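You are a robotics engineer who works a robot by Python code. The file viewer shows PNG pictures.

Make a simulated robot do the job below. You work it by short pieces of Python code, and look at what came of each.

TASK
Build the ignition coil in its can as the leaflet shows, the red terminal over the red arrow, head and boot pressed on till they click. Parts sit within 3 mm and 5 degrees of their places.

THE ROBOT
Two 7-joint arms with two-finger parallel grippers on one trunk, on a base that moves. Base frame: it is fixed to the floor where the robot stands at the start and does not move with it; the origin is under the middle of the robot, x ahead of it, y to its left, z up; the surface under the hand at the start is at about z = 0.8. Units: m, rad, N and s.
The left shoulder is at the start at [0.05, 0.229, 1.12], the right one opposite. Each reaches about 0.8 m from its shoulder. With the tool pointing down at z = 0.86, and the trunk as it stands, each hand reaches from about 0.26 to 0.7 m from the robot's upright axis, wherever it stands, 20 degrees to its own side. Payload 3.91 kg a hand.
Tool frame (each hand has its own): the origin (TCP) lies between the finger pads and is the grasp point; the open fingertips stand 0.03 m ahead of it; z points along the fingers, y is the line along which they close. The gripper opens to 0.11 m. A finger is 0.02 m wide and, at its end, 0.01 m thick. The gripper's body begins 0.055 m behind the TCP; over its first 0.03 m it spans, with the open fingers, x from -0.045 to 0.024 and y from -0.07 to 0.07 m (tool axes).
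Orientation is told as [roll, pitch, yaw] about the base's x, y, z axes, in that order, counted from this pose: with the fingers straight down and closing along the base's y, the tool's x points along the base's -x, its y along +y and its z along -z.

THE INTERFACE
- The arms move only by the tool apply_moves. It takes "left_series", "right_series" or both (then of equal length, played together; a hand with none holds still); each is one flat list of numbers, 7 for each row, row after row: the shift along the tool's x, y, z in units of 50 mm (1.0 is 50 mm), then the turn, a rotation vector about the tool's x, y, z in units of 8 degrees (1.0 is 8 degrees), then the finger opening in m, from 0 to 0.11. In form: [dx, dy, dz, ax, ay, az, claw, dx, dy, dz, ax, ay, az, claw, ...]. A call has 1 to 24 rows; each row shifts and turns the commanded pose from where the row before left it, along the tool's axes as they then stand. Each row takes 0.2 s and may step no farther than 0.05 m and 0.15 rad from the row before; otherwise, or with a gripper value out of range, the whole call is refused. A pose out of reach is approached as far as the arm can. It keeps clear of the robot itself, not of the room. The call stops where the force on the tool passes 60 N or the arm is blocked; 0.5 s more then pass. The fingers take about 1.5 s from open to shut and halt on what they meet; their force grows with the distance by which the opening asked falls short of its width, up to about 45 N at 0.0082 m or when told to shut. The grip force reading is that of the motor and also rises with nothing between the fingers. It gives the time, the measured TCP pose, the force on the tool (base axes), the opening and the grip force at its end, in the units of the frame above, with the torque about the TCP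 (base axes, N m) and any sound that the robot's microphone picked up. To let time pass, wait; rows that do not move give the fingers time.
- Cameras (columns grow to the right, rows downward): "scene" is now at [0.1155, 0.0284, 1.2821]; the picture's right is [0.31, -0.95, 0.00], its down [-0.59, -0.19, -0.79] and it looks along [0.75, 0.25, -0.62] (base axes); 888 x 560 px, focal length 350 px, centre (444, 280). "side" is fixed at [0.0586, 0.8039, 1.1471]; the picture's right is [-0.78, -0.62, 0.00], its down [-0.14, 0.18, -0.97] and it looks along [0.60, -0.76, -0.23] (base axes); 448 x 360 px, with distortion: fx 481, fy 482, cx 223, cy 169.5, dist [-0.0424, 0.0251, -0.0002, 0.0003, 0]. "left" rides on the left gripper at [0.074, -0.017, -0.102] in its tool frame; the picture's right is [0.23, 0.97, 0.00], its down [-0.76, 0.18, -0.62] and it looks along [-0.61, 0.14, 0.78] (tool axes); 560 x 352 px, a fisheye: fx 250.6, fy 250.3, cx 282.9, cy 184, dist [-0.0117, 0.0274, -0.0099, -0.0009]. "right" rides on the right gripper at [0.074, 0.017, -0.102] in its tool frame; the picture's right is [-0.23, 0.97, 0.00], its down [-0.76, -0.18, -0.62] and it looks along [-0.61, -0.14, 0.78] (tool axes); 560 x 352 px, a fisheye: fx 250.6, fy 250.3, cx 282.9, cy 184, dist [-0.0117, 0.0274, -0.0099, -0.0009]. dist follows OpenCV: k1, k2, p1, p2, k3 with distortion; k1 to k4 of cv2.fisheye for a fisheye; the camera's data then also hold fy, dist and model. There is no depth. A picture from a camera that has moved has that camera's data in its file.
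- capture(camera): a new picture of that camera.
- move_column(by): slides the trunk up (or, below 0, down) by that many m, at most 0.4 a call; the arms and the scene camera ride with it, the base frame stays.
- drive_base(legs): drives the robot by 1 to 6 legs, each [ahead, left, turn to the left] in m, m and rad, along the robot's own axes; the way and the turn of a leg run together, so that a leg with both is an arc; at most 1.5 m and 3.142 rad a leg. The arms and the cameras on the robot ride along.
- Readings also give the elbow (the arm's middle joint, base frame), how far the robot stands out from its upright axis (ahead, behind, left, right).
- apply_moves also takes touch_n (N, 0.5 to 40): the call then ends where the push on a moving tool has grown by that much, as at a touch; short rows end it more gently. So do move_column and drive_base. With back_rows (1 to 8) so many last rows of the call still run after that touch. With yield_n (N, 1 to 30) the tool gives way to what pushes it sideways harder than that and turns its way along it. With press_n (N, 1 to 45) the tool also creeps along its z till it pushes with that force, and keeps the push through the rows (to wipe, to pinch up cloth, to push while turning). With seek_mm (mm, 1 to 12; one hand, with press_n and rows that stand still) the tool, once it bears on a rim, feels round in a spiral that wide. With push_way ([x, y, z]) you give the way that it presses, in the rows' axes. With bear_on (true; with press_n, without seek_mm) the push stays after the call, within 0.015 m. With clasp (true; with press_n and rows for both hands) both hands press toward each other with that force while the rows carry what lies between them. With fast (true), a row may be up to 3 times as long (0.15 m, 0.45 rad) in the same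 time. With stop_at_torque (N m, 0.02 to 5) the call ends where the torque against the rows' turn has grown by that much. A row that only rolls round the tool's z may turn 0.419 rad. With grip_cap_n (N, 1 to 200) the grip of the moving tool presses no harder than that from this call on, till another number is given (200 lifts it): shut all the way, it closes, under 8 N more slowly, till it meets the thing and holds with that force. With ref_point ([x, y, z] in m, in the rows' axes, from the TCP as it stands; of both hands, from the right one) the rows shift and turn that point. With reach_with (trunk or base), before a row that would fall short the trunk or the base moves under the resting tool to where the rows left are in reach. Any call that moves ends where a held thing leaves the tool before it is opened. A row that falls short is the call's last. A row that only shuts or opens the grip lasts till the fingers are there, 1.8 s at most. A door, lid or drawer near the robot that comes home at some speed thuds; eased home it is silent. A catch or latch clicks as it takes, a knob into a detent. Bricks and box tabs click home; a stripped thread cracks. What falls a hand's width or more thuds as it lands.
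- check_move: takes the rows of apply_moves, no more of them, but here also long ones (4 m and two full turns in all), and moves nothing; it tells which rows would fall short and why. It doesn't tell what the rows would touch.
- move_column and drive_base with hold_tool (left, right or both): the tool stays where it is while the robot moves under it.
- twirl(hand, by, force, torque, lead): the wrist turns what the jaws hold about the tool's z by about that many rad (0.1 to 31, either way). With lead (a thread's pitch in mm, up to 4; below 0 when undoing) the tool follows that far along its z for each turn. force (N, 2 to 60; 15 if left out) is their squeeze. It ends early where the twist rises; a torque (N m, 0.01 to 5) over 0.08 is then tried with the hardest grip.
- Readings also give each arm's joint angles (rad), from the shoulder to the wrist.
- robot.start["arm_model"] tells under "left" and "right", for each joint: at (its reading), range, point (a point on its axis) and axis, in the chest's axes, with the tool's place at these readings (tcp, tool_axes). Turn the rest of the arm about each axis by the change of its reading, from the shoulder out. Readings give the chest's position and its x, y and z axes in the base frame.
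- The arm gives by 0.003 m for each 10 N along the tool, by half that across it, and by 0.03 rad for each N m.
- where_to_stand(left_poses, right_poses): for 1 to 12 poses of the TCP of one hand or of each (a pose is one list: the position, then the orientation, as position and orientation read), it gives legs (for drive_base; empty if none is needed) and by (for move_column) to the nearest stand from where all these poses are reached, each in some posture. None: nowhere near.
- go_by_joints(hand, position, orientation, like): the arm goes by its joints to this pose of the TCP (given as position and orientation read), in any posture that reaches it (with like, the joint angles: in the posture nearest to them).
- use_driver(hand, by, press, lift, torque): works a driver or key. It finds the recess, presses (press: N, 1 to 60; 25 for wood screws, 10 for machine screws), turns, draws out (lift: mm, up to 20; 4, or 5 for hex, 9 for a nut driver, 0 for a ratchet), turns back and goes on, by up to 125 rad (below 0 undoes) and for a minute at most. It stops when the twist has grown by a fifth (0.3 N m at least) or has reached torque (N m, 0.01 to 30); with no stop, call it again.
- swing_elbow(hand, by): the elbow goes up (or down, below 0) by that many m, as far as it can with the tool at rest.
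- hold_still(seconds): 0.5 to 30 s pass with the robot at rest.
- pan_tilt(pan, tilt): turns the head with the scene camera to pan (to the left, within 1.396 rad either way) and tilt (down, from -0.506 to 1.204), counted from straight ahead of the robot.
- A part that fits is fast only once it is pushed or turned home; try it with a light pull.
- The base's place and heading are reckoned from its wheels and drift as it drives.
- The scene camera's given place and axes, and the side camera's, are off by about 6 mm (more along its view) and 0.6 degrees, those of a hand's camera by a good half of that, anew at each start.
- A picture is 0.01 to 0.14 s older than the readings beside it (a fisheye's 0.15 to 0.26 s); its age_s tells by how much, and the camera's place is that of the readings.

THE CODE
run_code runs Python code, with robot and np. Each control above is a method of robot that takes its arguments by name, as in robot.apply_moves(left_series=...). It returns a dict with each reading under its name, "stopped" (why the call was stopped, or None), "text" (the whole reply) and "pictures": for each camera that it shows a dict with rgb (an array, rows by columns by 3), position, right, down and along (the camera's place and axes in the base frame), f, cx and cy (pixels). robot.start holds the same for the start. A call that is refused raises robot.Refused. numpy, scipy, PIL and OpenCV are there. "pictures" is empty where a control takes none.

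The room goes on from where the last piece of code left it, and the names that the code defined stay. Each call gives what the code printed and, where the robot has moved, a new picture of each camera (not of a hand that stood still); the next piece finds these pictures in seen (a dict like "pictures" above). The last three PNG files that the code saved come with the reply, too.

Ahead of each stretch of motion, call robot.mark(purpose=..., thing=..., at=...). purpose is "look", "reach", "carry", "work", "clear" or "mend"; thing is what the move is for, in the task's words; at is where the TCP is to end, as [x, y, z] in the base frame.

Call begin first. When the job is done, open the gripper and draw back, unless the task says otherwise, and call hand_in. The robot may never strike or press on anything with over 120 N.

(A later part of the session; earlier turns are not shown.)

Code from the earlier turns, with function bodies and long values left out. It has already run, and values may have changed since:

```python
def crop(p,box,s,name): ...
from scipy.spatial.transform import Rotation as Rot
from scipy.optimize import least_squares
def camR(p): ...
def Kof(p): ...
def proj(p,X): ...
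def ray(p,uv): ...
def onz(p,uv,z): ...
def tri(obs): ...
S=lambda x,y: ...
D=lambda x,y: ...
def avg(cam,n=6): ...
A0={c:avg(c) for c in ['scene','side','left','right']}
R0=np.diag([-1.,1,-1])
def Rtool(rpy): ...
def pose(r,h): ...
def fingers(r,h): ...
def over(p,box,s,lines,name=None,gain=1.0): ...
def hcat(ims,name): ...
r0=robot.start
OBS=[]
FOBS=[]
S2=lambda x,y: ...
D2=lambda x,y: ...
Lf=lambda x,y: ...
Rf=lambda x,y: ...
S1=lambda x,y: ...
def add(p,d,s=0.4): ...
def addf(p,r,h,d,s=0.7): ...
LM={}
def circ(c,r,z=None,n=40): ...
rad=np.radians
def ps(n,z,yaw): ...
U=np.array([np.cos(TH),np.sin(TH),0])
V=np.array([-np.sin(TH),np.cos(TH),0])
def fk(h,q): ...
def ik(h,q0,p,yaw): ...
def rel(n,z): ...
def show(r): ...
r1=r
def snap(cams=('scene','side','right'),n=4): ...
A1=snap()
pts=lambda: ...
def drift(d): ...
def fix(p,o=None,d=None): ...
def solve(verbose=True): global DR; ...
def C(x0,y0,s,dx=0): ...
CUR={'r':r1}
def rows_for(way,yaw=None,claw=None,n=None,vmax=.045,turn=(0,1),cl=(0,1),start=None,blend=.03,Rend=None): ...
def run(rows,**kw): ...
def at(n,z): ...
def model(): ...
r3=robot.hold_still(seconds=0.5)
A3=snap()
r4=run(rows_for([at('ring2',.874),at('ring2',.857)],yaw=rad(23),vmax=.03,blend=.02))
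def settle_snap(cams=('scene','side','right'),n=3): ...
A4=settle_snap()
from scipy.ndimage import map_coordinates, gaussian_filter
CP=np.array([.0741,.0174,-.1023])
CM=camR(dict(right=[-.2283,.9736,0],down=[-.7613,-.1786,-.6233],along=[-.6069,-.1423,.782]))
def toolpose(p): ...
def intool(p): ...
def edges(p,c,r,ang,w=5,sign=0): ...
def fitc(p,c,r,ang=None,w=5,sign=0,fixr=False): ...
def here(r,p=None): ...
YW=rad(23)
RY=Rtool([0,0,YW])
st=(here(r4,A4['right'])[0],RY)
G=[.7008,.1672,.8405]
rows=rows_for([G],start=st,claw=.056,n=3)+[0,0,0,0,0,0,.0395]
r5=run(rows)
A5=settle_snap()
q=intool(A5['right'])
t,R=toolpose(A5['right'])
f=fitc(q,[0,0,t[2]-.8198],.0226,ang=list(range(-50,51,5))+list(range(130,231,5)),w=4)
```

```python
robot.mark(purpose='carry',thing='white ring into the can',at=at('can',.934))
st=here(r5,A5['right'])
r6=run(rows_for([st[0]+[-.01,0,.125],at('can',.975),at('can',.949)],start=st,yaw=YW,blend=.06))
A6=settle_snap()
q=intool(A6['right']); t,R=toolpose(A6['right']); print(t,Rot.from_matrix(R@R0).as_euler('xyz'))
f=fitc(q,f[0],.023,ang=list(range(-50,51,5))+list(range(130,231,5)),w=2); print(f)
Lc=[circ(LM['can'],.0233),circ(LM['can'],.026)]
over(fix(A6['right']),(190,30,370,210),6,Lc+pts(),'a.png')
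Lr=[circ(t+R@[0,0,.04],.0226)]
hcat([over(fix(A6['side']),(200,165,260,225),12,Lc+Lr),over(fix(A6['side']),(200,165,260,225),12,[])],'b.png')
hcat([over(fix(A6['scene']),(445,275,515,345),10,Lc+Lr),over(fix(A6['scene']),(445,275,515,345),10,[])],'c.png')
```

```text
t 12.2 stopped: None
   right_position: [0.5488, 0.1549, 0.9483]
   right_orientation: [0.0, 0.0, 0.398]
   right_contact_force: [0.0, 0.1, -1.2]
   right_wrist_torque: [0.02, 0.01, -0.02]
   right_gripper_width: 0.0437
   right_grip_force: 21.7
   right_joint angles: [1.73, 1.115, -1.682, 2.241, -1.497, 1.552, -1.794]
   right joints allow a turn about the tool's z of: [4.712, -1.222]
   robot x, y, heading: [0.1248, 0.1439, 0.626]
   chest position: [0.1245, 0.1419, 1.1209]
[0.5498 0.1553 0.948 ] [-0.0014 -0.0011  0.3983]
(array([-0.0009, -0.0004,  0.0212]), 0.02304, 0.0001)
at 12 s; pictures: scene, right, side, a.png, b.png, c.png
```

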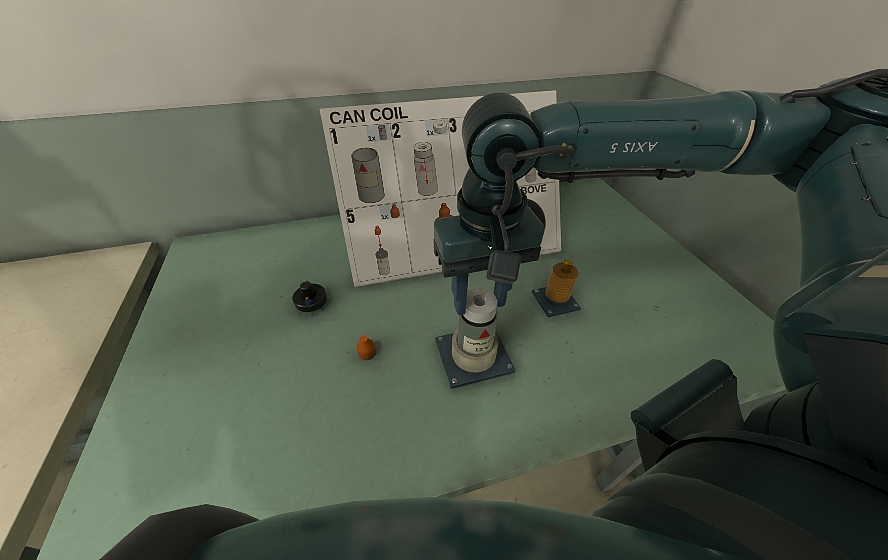

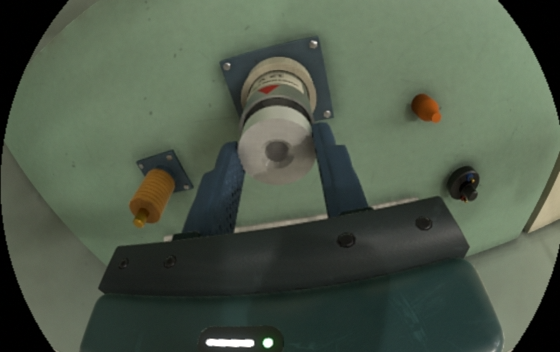

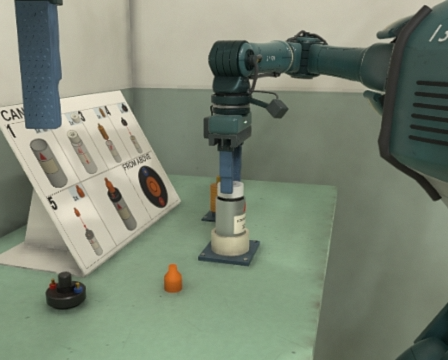

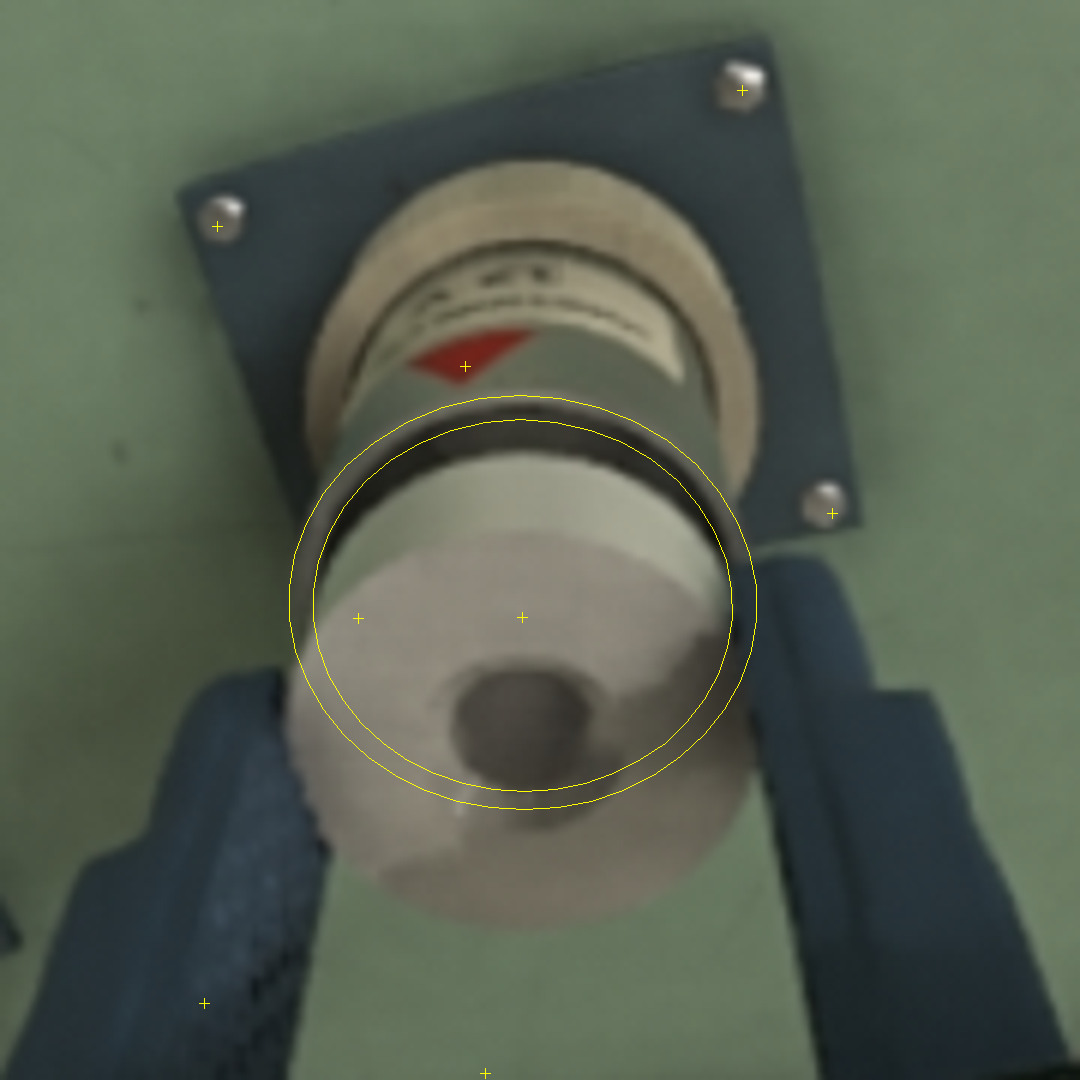

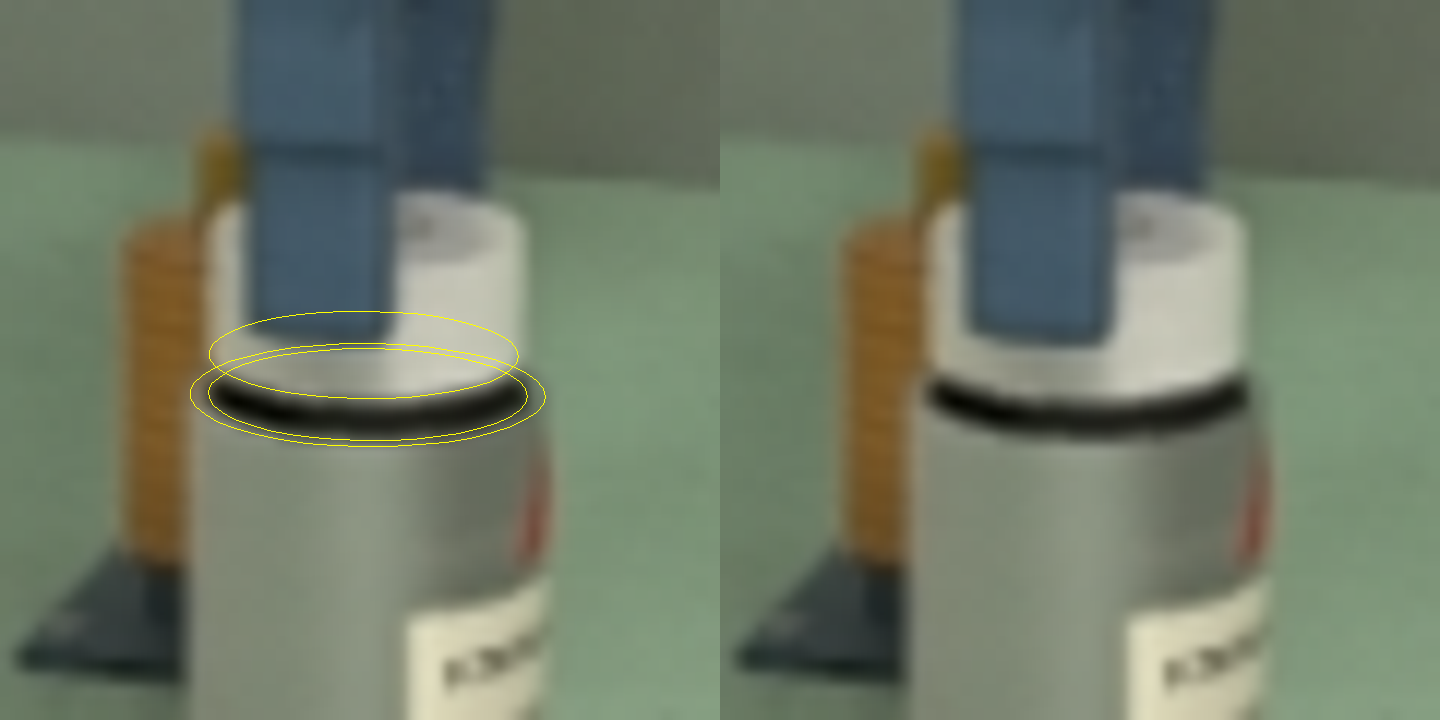

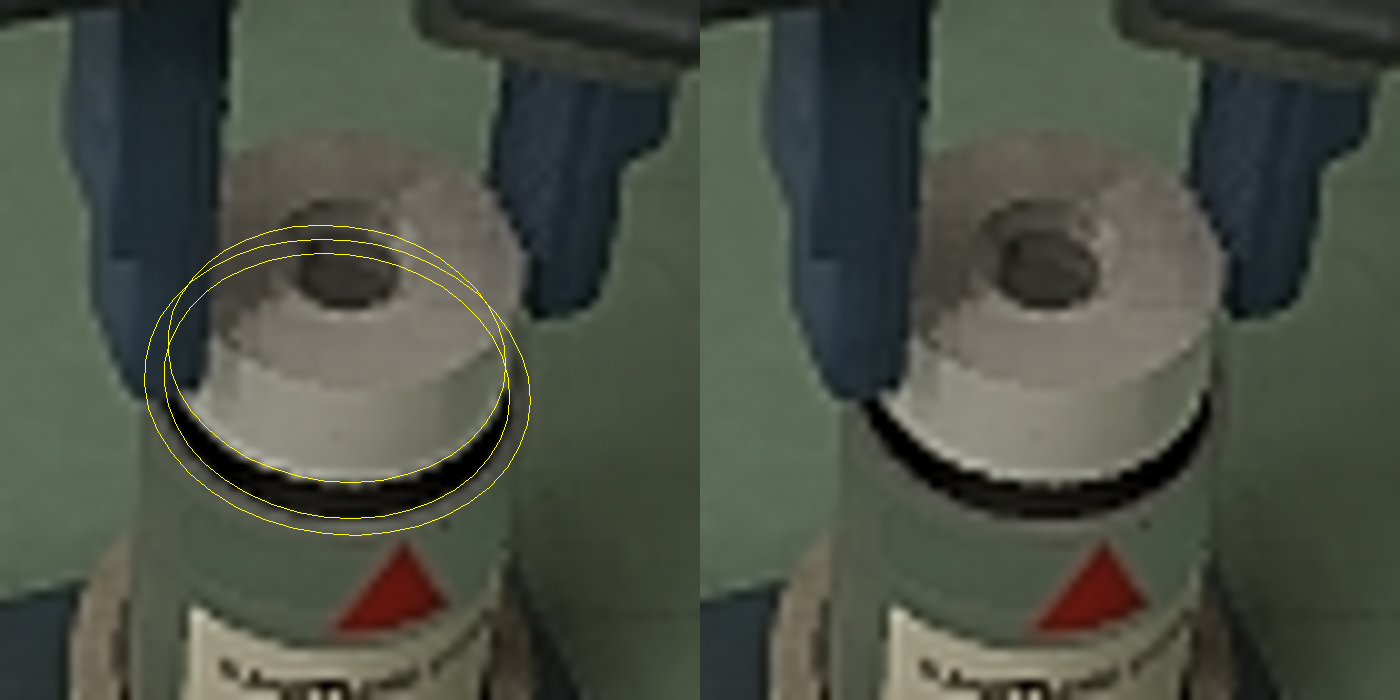

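```python
w=CUR['claw']
r7=run([0,0,.005/.05,0,0,0,w]*3,touch_n=5)
A7=settle_snap()
t,R=toolpose(A7['right']); print(t)
hcat([over(fix(A7['side']),(200,165,260,225),10,[]),over(fix(A7['scene']),(445,280,515,350),8.5,[]),over(fix(A7['right']),(210,70,350,210),4.3,[])],'a.png')
```

```text
t 13.2 stopped: None
   right_position: [0.5492, 0.1549, 0.9332]
   right_orientation: [0.001, -0.002, 0.398]
   right_contact_force: [0.0, 0.8, -0.9]
   right_wrist_torque: [0.0, -0.01, 0.03]
   right_gripper_width: 0.0437
   right_grip_force: 22.4
   right_joint angles: [1.695, 1.115, -1.7, 2.243, -1.541, 1.524, -1.792]
   right joints allow a turn about the tool's z of: [4.712, -1.222]
   robot x, y, heading: [0.1248, 0.1439, 0.626]
   chest position: [0.1245, 0.1419, 1.1209]
[0.5495 0.1553 0.9328]
at 13 s; pictures: scene, right, side, a.png
```

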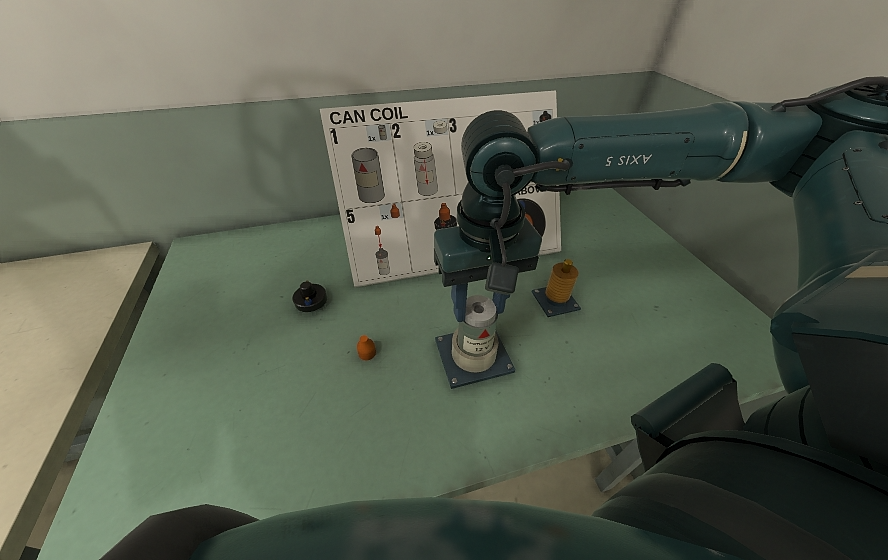

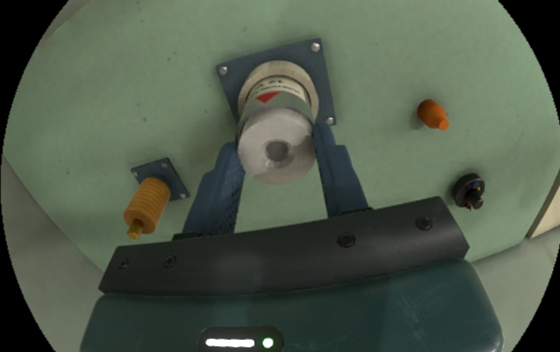

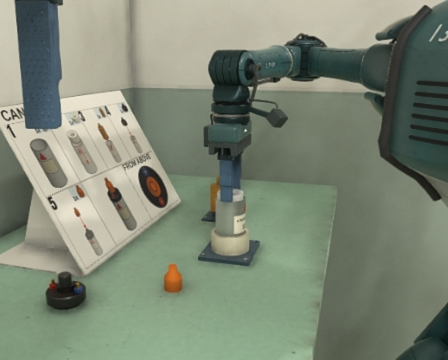

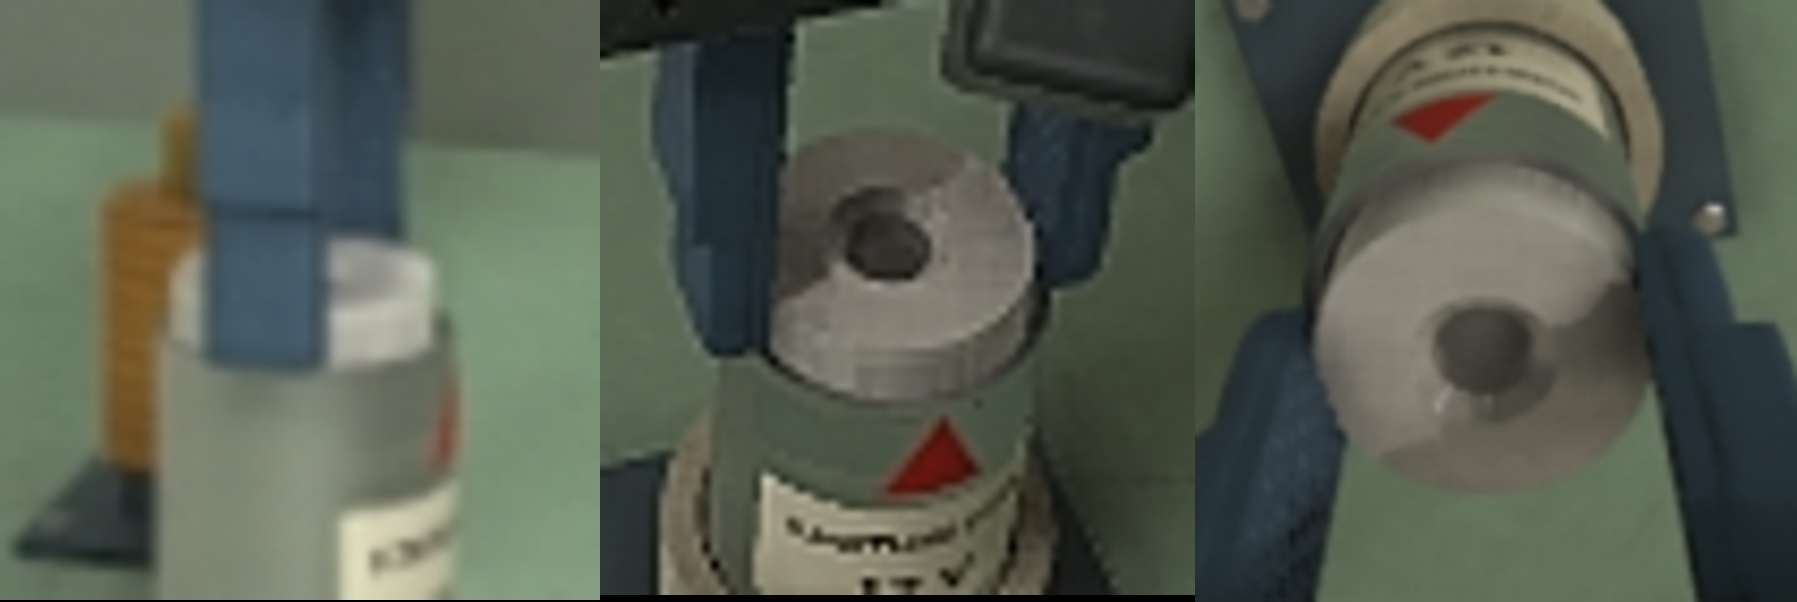

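```python
CANT=np.array([.5494,.1551,0])  # TCP place at which the ring went in
mid=CANT+.052*U-.045*V+[0,0,.962]
robot.mark(purpose='clear',thing='white ring',at=[float(x) for x in mid])
CUR['claw']=.054
st=here(r7,A7['right'])
r8=run([0,0,0,0,0,0,.054]+rows_for([st[0]+[0,0,.02],mid],start=st,yaw=YW,blend=.03,vmax=.035))
A8=settle_snap()
p=fix(A8['right']); uv=proj(p,LM['can'])[0]; print(uv)
bx=(int(uv[0])-70,max(0,int(uv[1])-70),int(uv[0])+70,max(0,int(uv[1])-70)+120)
hcat([over(p,bx,6,[],gain=1.8),over(p,bx,6,[circ(LM['can'],.0233),circ(LM['can'],.0226,.829),circ(LM['can'],.009,.829)],gain=1.8)],'a.png')
```

```text
t 14.8 stopped: None
   right_position: [0.6155, 0.134, 0.9622]
   right_orientation: [0.001, 0.0, 0.399]
   right_contact_force: [0.1, -0.2, -0.2]
   right_wrist_torque: [-0.01, 0.0, 0.01]
   right_gripper_width: 0.054
   right_grip_force: 0.1
   right_joint angles: [1.73, 1.189, -1.648, 2.056, -1.485, 1.604, -2.049]
   right joints allow a turn about the tool's z of: [5.061, -0.873]
   robot x, y, heading: [0.1248, 0.1439, 0.626]
   chest position: [0.1244, 0.1419, 1.1209]
[326.6034  39.5741]
at 15 s; pictures: scene, right, side, a.png
```

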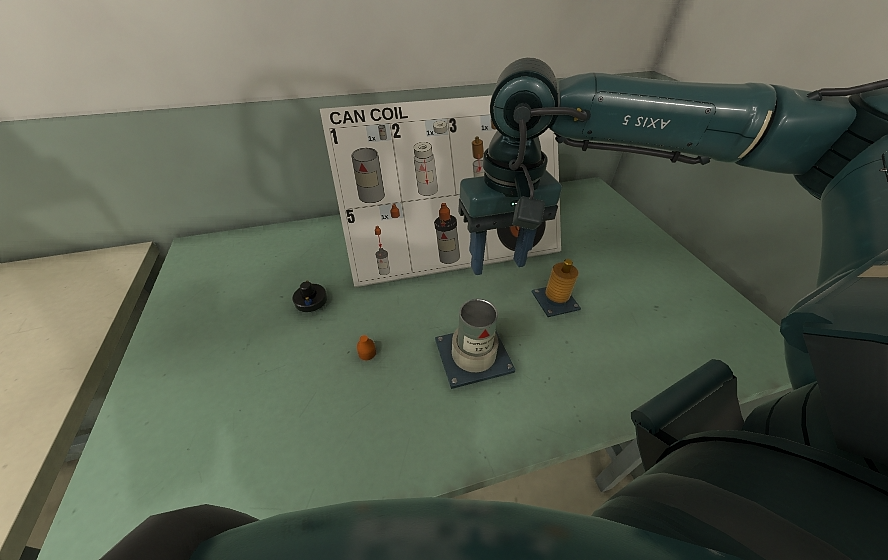

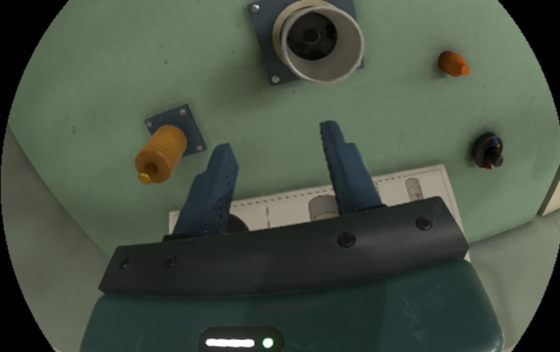

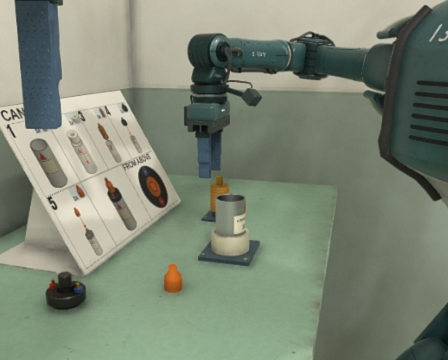

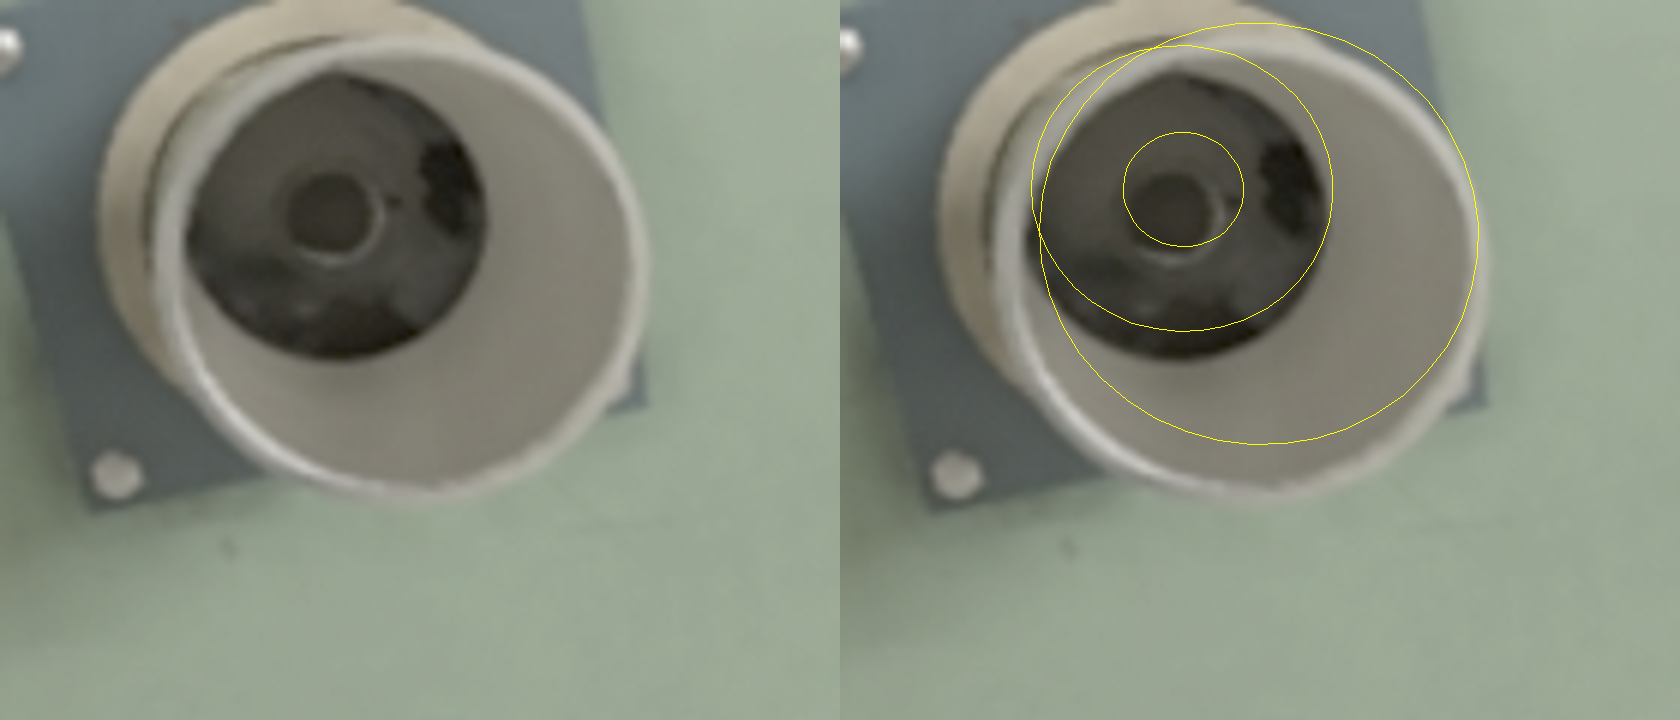

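```python
robot.mark(purpose='reach',thing='winding',at=at('wind',.907))
still=lambda w,n=1:[0,0,0,0,0,0,w]*n
st=here(r8,A8['right'])
r9=run(rows_for([at('wind',.955),at('wind',.928)],start=st,yaw=YW,claw=.034,blend=.04)+still(.034))
A9=snap()
t,R=toolpose(A9['right']); print(t)
over(fix(A9['right']),(200,50,380,210),6,pts()+[circ(LM['wind'],.007),circ(LM['wind'],.0205,.874)]+fingers(r9,'right'),'a.png')
hcat([over(fix(A9['side']),(190,150,250,225),10,pts()),over(fix(A9['scene']),(525,230,615,325),8,pts())],'b.png')
over(fix(A7['right']),(110,25,500,250),4,pts(),'c.png')
```

```text
t 16.4 stopped: None
   right_position: [0.6849, 0.0175, 0.9274]
   right_orientation: [-0.002, 0.004, 0.407]
   right_contact_force: [-1.0, -0.4, -0.1]
   right_wrist_torque: [0.01, 0.01, 0.01]
   right_gripper_width: 0.0352
   right_grip_force: 0.1
   right_joint angles: [1.635, 1.473, -1.648, 1.906, -1.569, 1.56, -2.491]
   right joints allow a turn about the tool's z of: [5.411, -0.524]
   robot x, y, heading: [0.1248, 0.1439, 0.626]
   chest position: [0.1244, 0.142, 1.1209]
[0.6847 0.0174 0.9287]
at 16 s; pictures: scene, right, side, a.png, b.png, c.png
```

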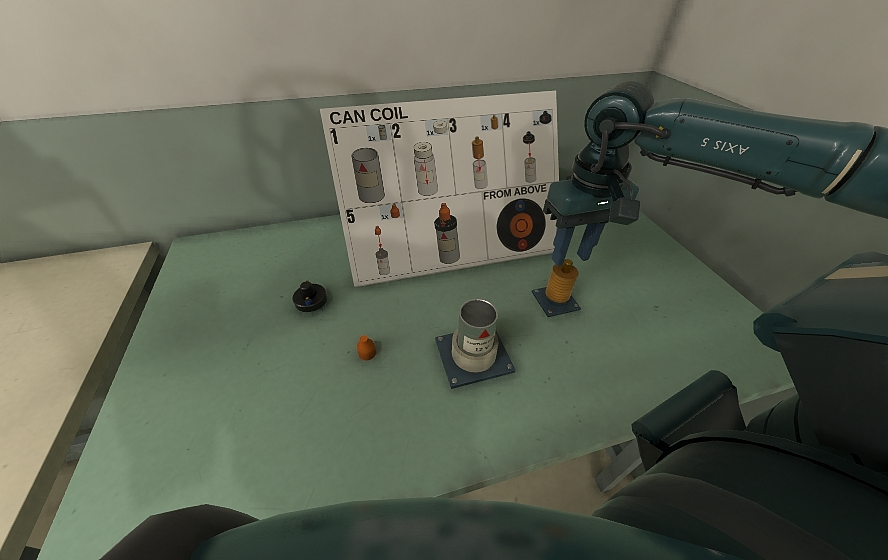

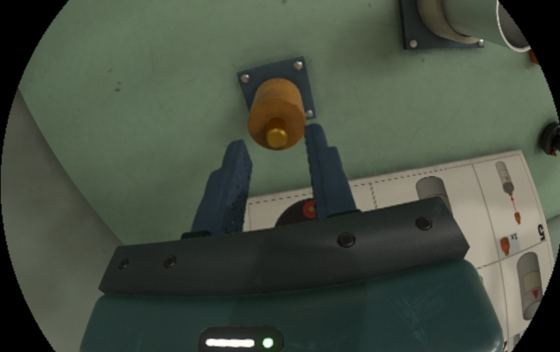

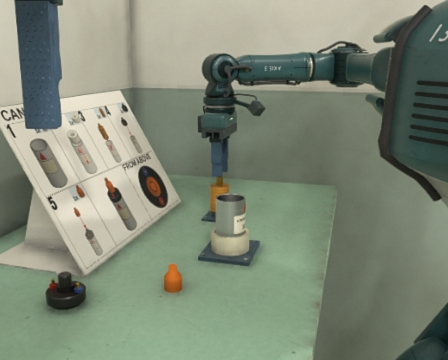

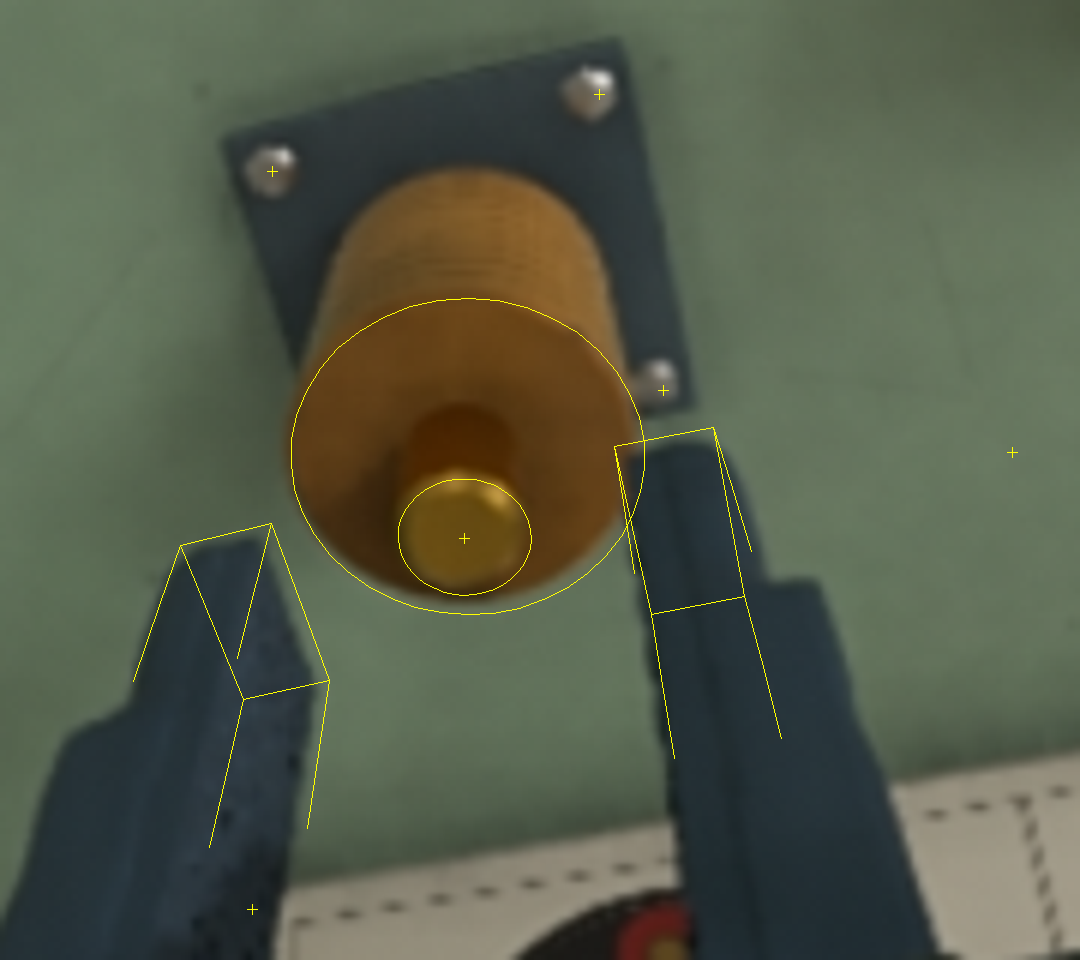

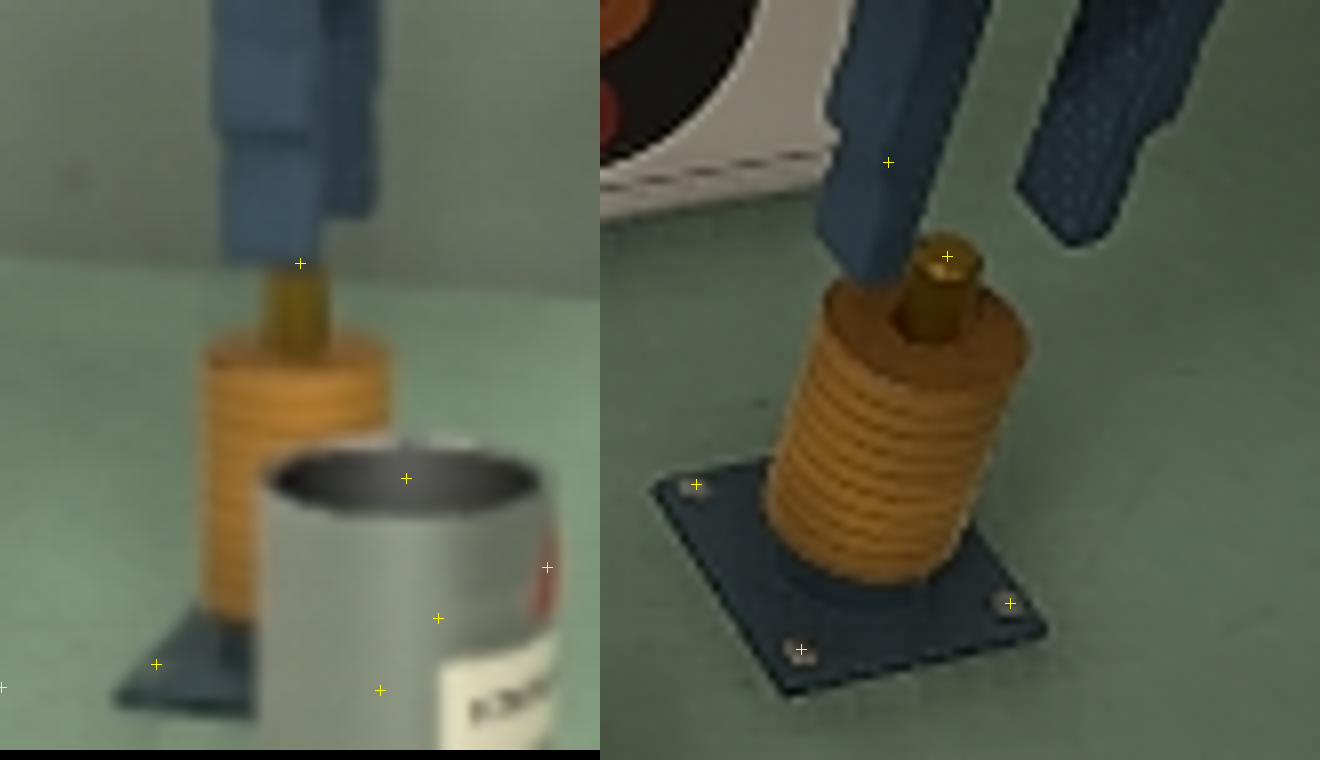

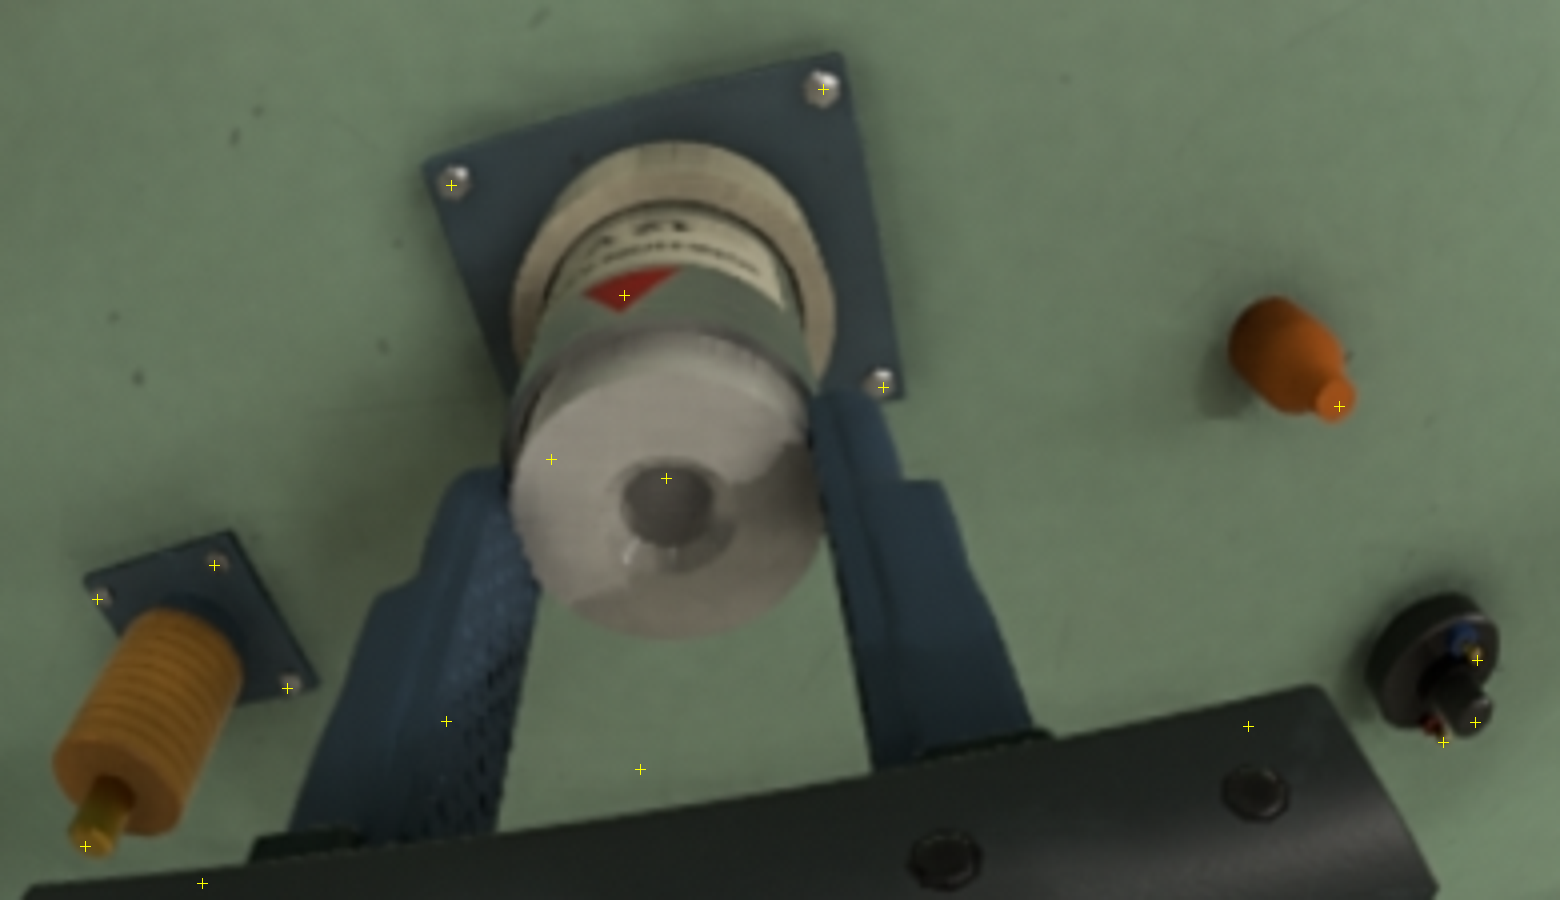

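```python
OBS[:]=[o for o in OBS if o[0] is not A4['right']]
b=C(200,50,6); c=C(110,25,4)
add(A9['right'],dict(wFL=b(590,92),wFR=b(271,170),wBL=b(655,381),wind=b(461,532)),.5)
add(A7['right'],dict(sFL=c(821,88),sFR=c(454,182),sBL=c(879,382),wFL=c(218,563),wFR=c(102,598),wBL=c(291,683),wind=c(91,841),boot=c(1335,401),head=c(1469,718),blue=c(1472,655),arrow=c(627,290)),.5)
addf(A9['right'],r9,'right',{(1,-1,0):b(257,536),(-1,-1,0):b(314,682),(1,1,0):b(624,457)})
for i,o in enumerate(FOBS):
    if o[0]['cam']=='right': FOBS[i]=(o[0],*toolpose(o[0]),*o[3:])
solve()
for z in (.870,.873,.876):
    print(z,fitc(fix(A9['right']),at('wind',z),.0205,ang=np.arange(-80,126,5),w=3),fitc(fix(A3['right']),at('wind',z),.0205,ang=list(np.arange(-140,-80,5))+list(np.arange(-10,40,5)),w=3))
```

```text
{'scene': array([ 0.0042,  0.0027,  0.0077, -0.003 , -0.0049,  0.0076]), 'side': array([ 0.001 ,  0.001 ,  0.0022, -0.002 , -0.0023,  0.002 ]), 'left': array([ 0.0003, -0.0004,  0.0025,  0.0015,  0.0022, -0.0024]), 'right': array([ 0.004 , -0.0004, -0.0012,  0.007 ,  0.0054, -0.01  ])} [-0.0005  0.0012 -0.0001] [-0.0027 -0.0021  0.0042] rms 0.7421770475587539
arrow [0.5253 0.1447 0.8874] [0.7 0.3 1.4]
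blue [0.6046 0.4395 0.83  ] [0.7 0.5 1. ]
boot [0.5329 0.3191 0.8364] [0.5 0.4 0.9]
can [0.5493 0.1547 0.9012] [0.6 0.4 0.9]
head [0.6236 0.4469 0.8403] [0.7 0.5 1. ]
lfL [0.6685 0.3834 0.8024] [0.9 0.6 1.1]
lfR [ 0.8258 -0.0083  0.8027] [1.8 1.1 1.5]
red [0.6431 0.4546 0.8291] [1.7 1.  1.4]
ring [0.6919 0.1054 0.8176] [0.9 0.5 1.2]
ring2 [0.7034 0.1666 0.8179] [1.3 0.8 1.3]
sBL [0.567  0.2098 0.8091] [0.5 0.4 1. ]
sBR [0.6009 0.1311 0.8088] [0.4 0.4 1.4]
sFL [0.4977 0.1794 0.8082] [0.4 0.3 1. ]
sFR [0.5317 0.1005 0.8073] [0.5 0.4 1.1]
wBL [0.698  0.0493 0.8053] [0.6 0.3 1.2]
wFL [0.6518 0.0296 0.8048] [0.5 0.3 1.1]
wFR [ 0.6714 -0.0166  0.8052] [0.5 0.4 1.1]
wind [0.6842 0.0167 0.8913] [0.5 0.3 0.9]
  big ('right', 'sBL') [-3.3893 -2.2066]
  big ('right', 'wBL') [0.6283 2.1026]
  big ('right', (1, 1, 0)) [-1.8058 -0.3508]
0.87 (array([0.6849, 0.0163, 0.87  ]), 0.02055, 0.00012) (array([0.6863, 0.0146, 0.87  ]), 0.02141, 7e-05)
0.873 (array([0.6835, 0.0162, 0.873 ]), 0.02018, 9e-05) (array([0.6844, 0.0167, 0.873 ]), 0.02087, 7e-05)
0.876 (array([0.6821, 0.016 , 0.876 ]), 0.01979, 0.00015) (array([0.6826, 0.0188, 0.876 ]), 0.02031, 7e-05)
at 16 s; pictures: none, as the robot has not moved
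```

```python
st=here(r9,A9['right']); G=[.6840,.0165,.906]
r10=run(rows_for([G],start=st,yaw=YW,claw=.024,n=3)+still(.006))
A10=snap()
q=intool(A10['right']); t,R=toolpose(A10['right']); print(t)
fw=fitc(q,[0,0,t[2]-.8913],.007,ang=np.arange(90,271,6),w=3,fixr=True); print(fw)
hcat([over(q,(210,80,350,210),6,[circ([0,0,t[2]-.8913],.007),circ([0,0,t[2]-.873],.0205),circ([0,0,t[2]-.817],.0205)]),over(fix(A10['side']),(190,150,250,225),10,[])],'a.png')
```

```text
t 17.8 stopped: None
   right_position: [0.6827, 0.016, 0.9076]
   right_orientation: [-0.001, -0.006, 0.395]
   right_contact_force: [-0.3, -0.1, 1.4]
   right_wrist_torque: [-0.04, -0.02, -0.02]
   right_gripper_width: 0.0135
   right_grip_force: 32.5
   right_joint angles: [1.59, 1.48, -1.669, 1.915, -1.599, 1.491, -2.478]
   right joints allow a turn about the tool's z of: [5.411, -0.524]
   robot x, y, heading: [0.1248, 0.1439, 0.626]
   chest position: [0.1243, 0.1419, 1.1209]
[0.6821 0.0173 0.907 ]
(array([-0.0023, -0.0022,  0.0157]), 0.007, 0.00049)
at 18 s; pictures: scene, right, side, a.png
```

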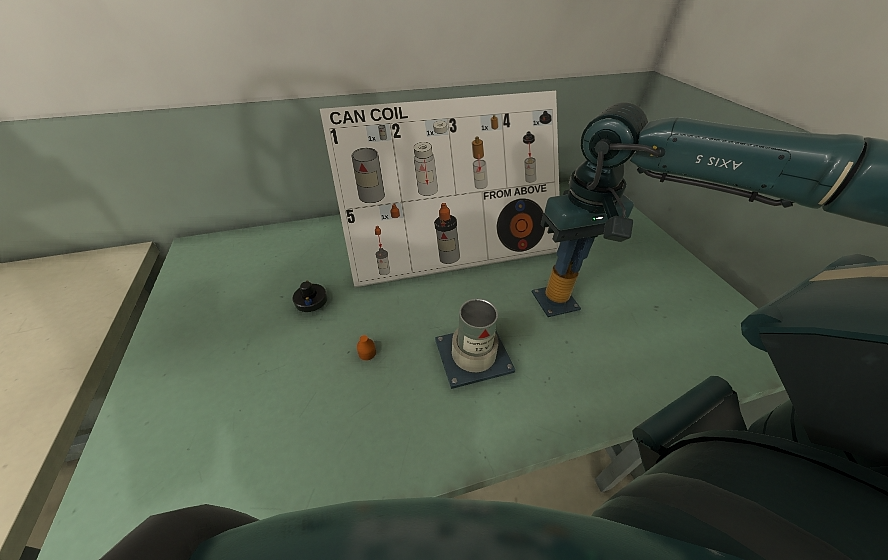

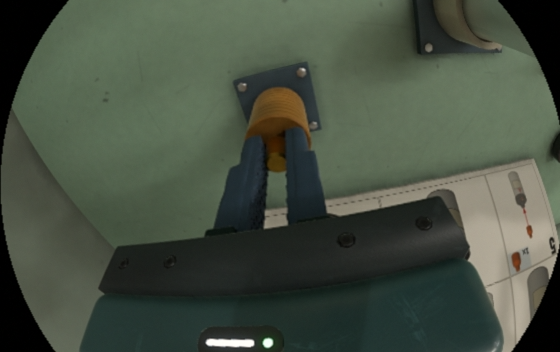

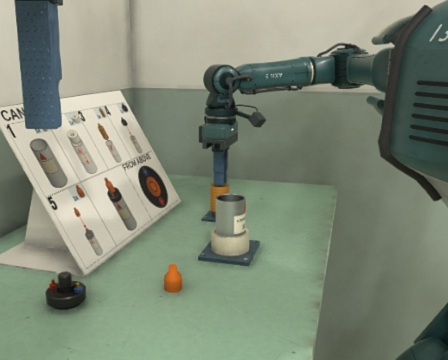

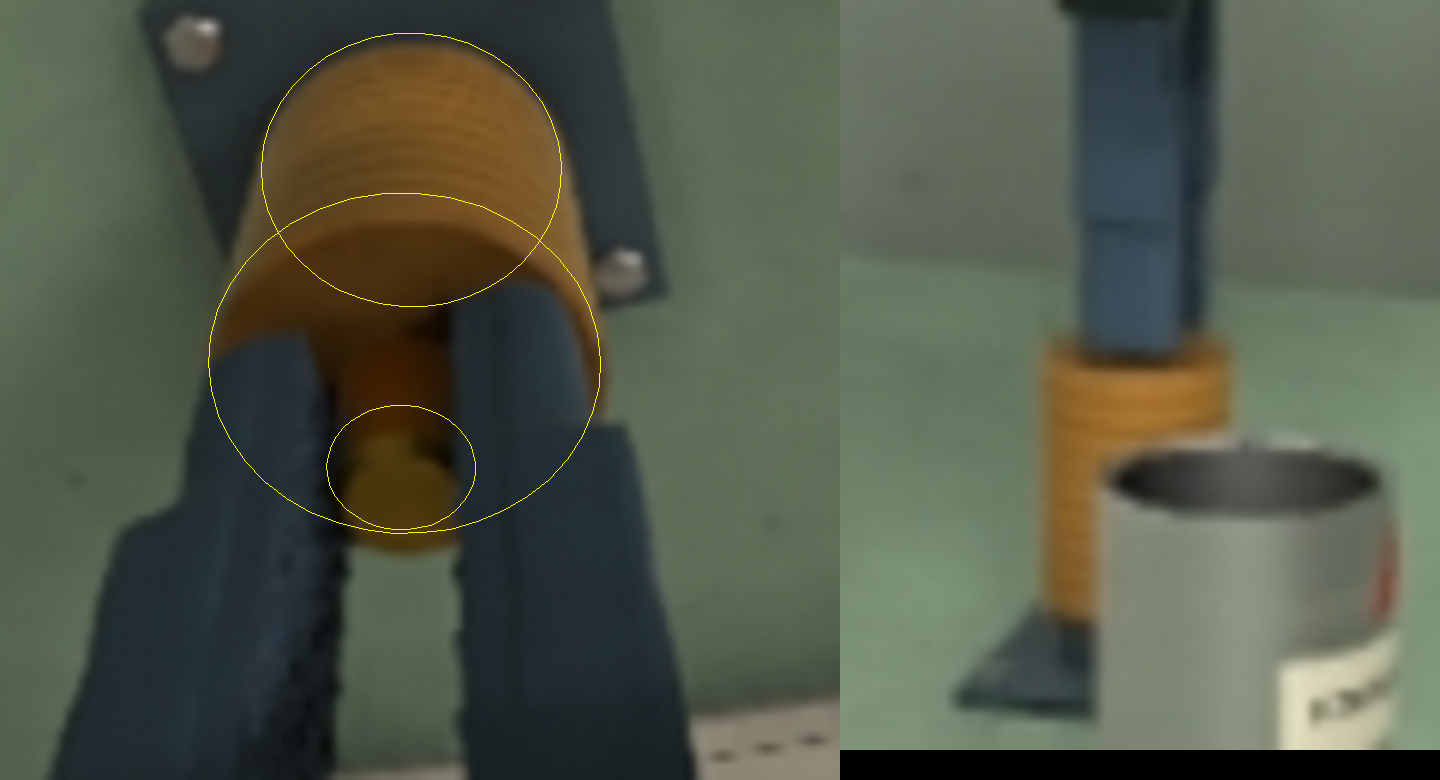

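```python
st=here(r10,A10['right']); T=CANT-.002*U
robot.mark(purpose='carry',thing='winding into the can',at=[float(T[0]),float(T[1]),.919])
r11=run(rows_for([st[0]+[0,0,.125],T+[0,0,1.04],T+[0,0,1.006]],start=st,blend=.06)+still(.006))
A11=snap()
t,R=toolpose(A11['right']); print(t,Rot.from_matrix(R@R0).as_euler('xyz'))
dz=t[2]-.907
Lw=[circ(LM['can'],.0205,.817+dz),circ(LM['can'],.0205,.873+dz),circ(LM['can'],.0233)]
hcat([over(fix(A11['side']),(200,140,260,220),10,Lw),over(fix(A11['scene']),(445,250,515,345),8.5,Lw),over(fix(A11['right']),(220,50,340,200),5.3,Lw)],'a.png')
hcat([over(fix(A11['side']),(200,140,260,220),10,[]),over(fix(A11['scene']),(445,250,515,345),8.5,[]),over(fix(A11['scene']),(520,275,590,330),8.5,[],gain=1.5)],'b.png')
```

```text
t 20.0 stopped: None
   right_position: [0.5492, 0.1525, 1.0063]
   right_orientation: [0.0, -0.005, 0.396]
   right_contact_force: [-0.4, 0.8, -4.6]
   right_wrist_torque: [-0.01, 0.0, -0.02]
   right_gripper_width: 0.0135
   right_grip_force: 32.8
   right_joint angles: [1.838, 1.107, -1.595, 2.217, -1.351, 1.669, -1.796]
   right joints allow a turn about the tool's z of: [4.887, -1.222]
   robot x, y, heading: [0.1248, 0.1439, 0.626]
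   chest position: [0.1262, 0.1422, 1.1217]
[0.5484 0.1547 1.0046] [-0.0011 -0.004   0.3964]
at 20 s; pictures: scene, right, side, a.png, b.png
```

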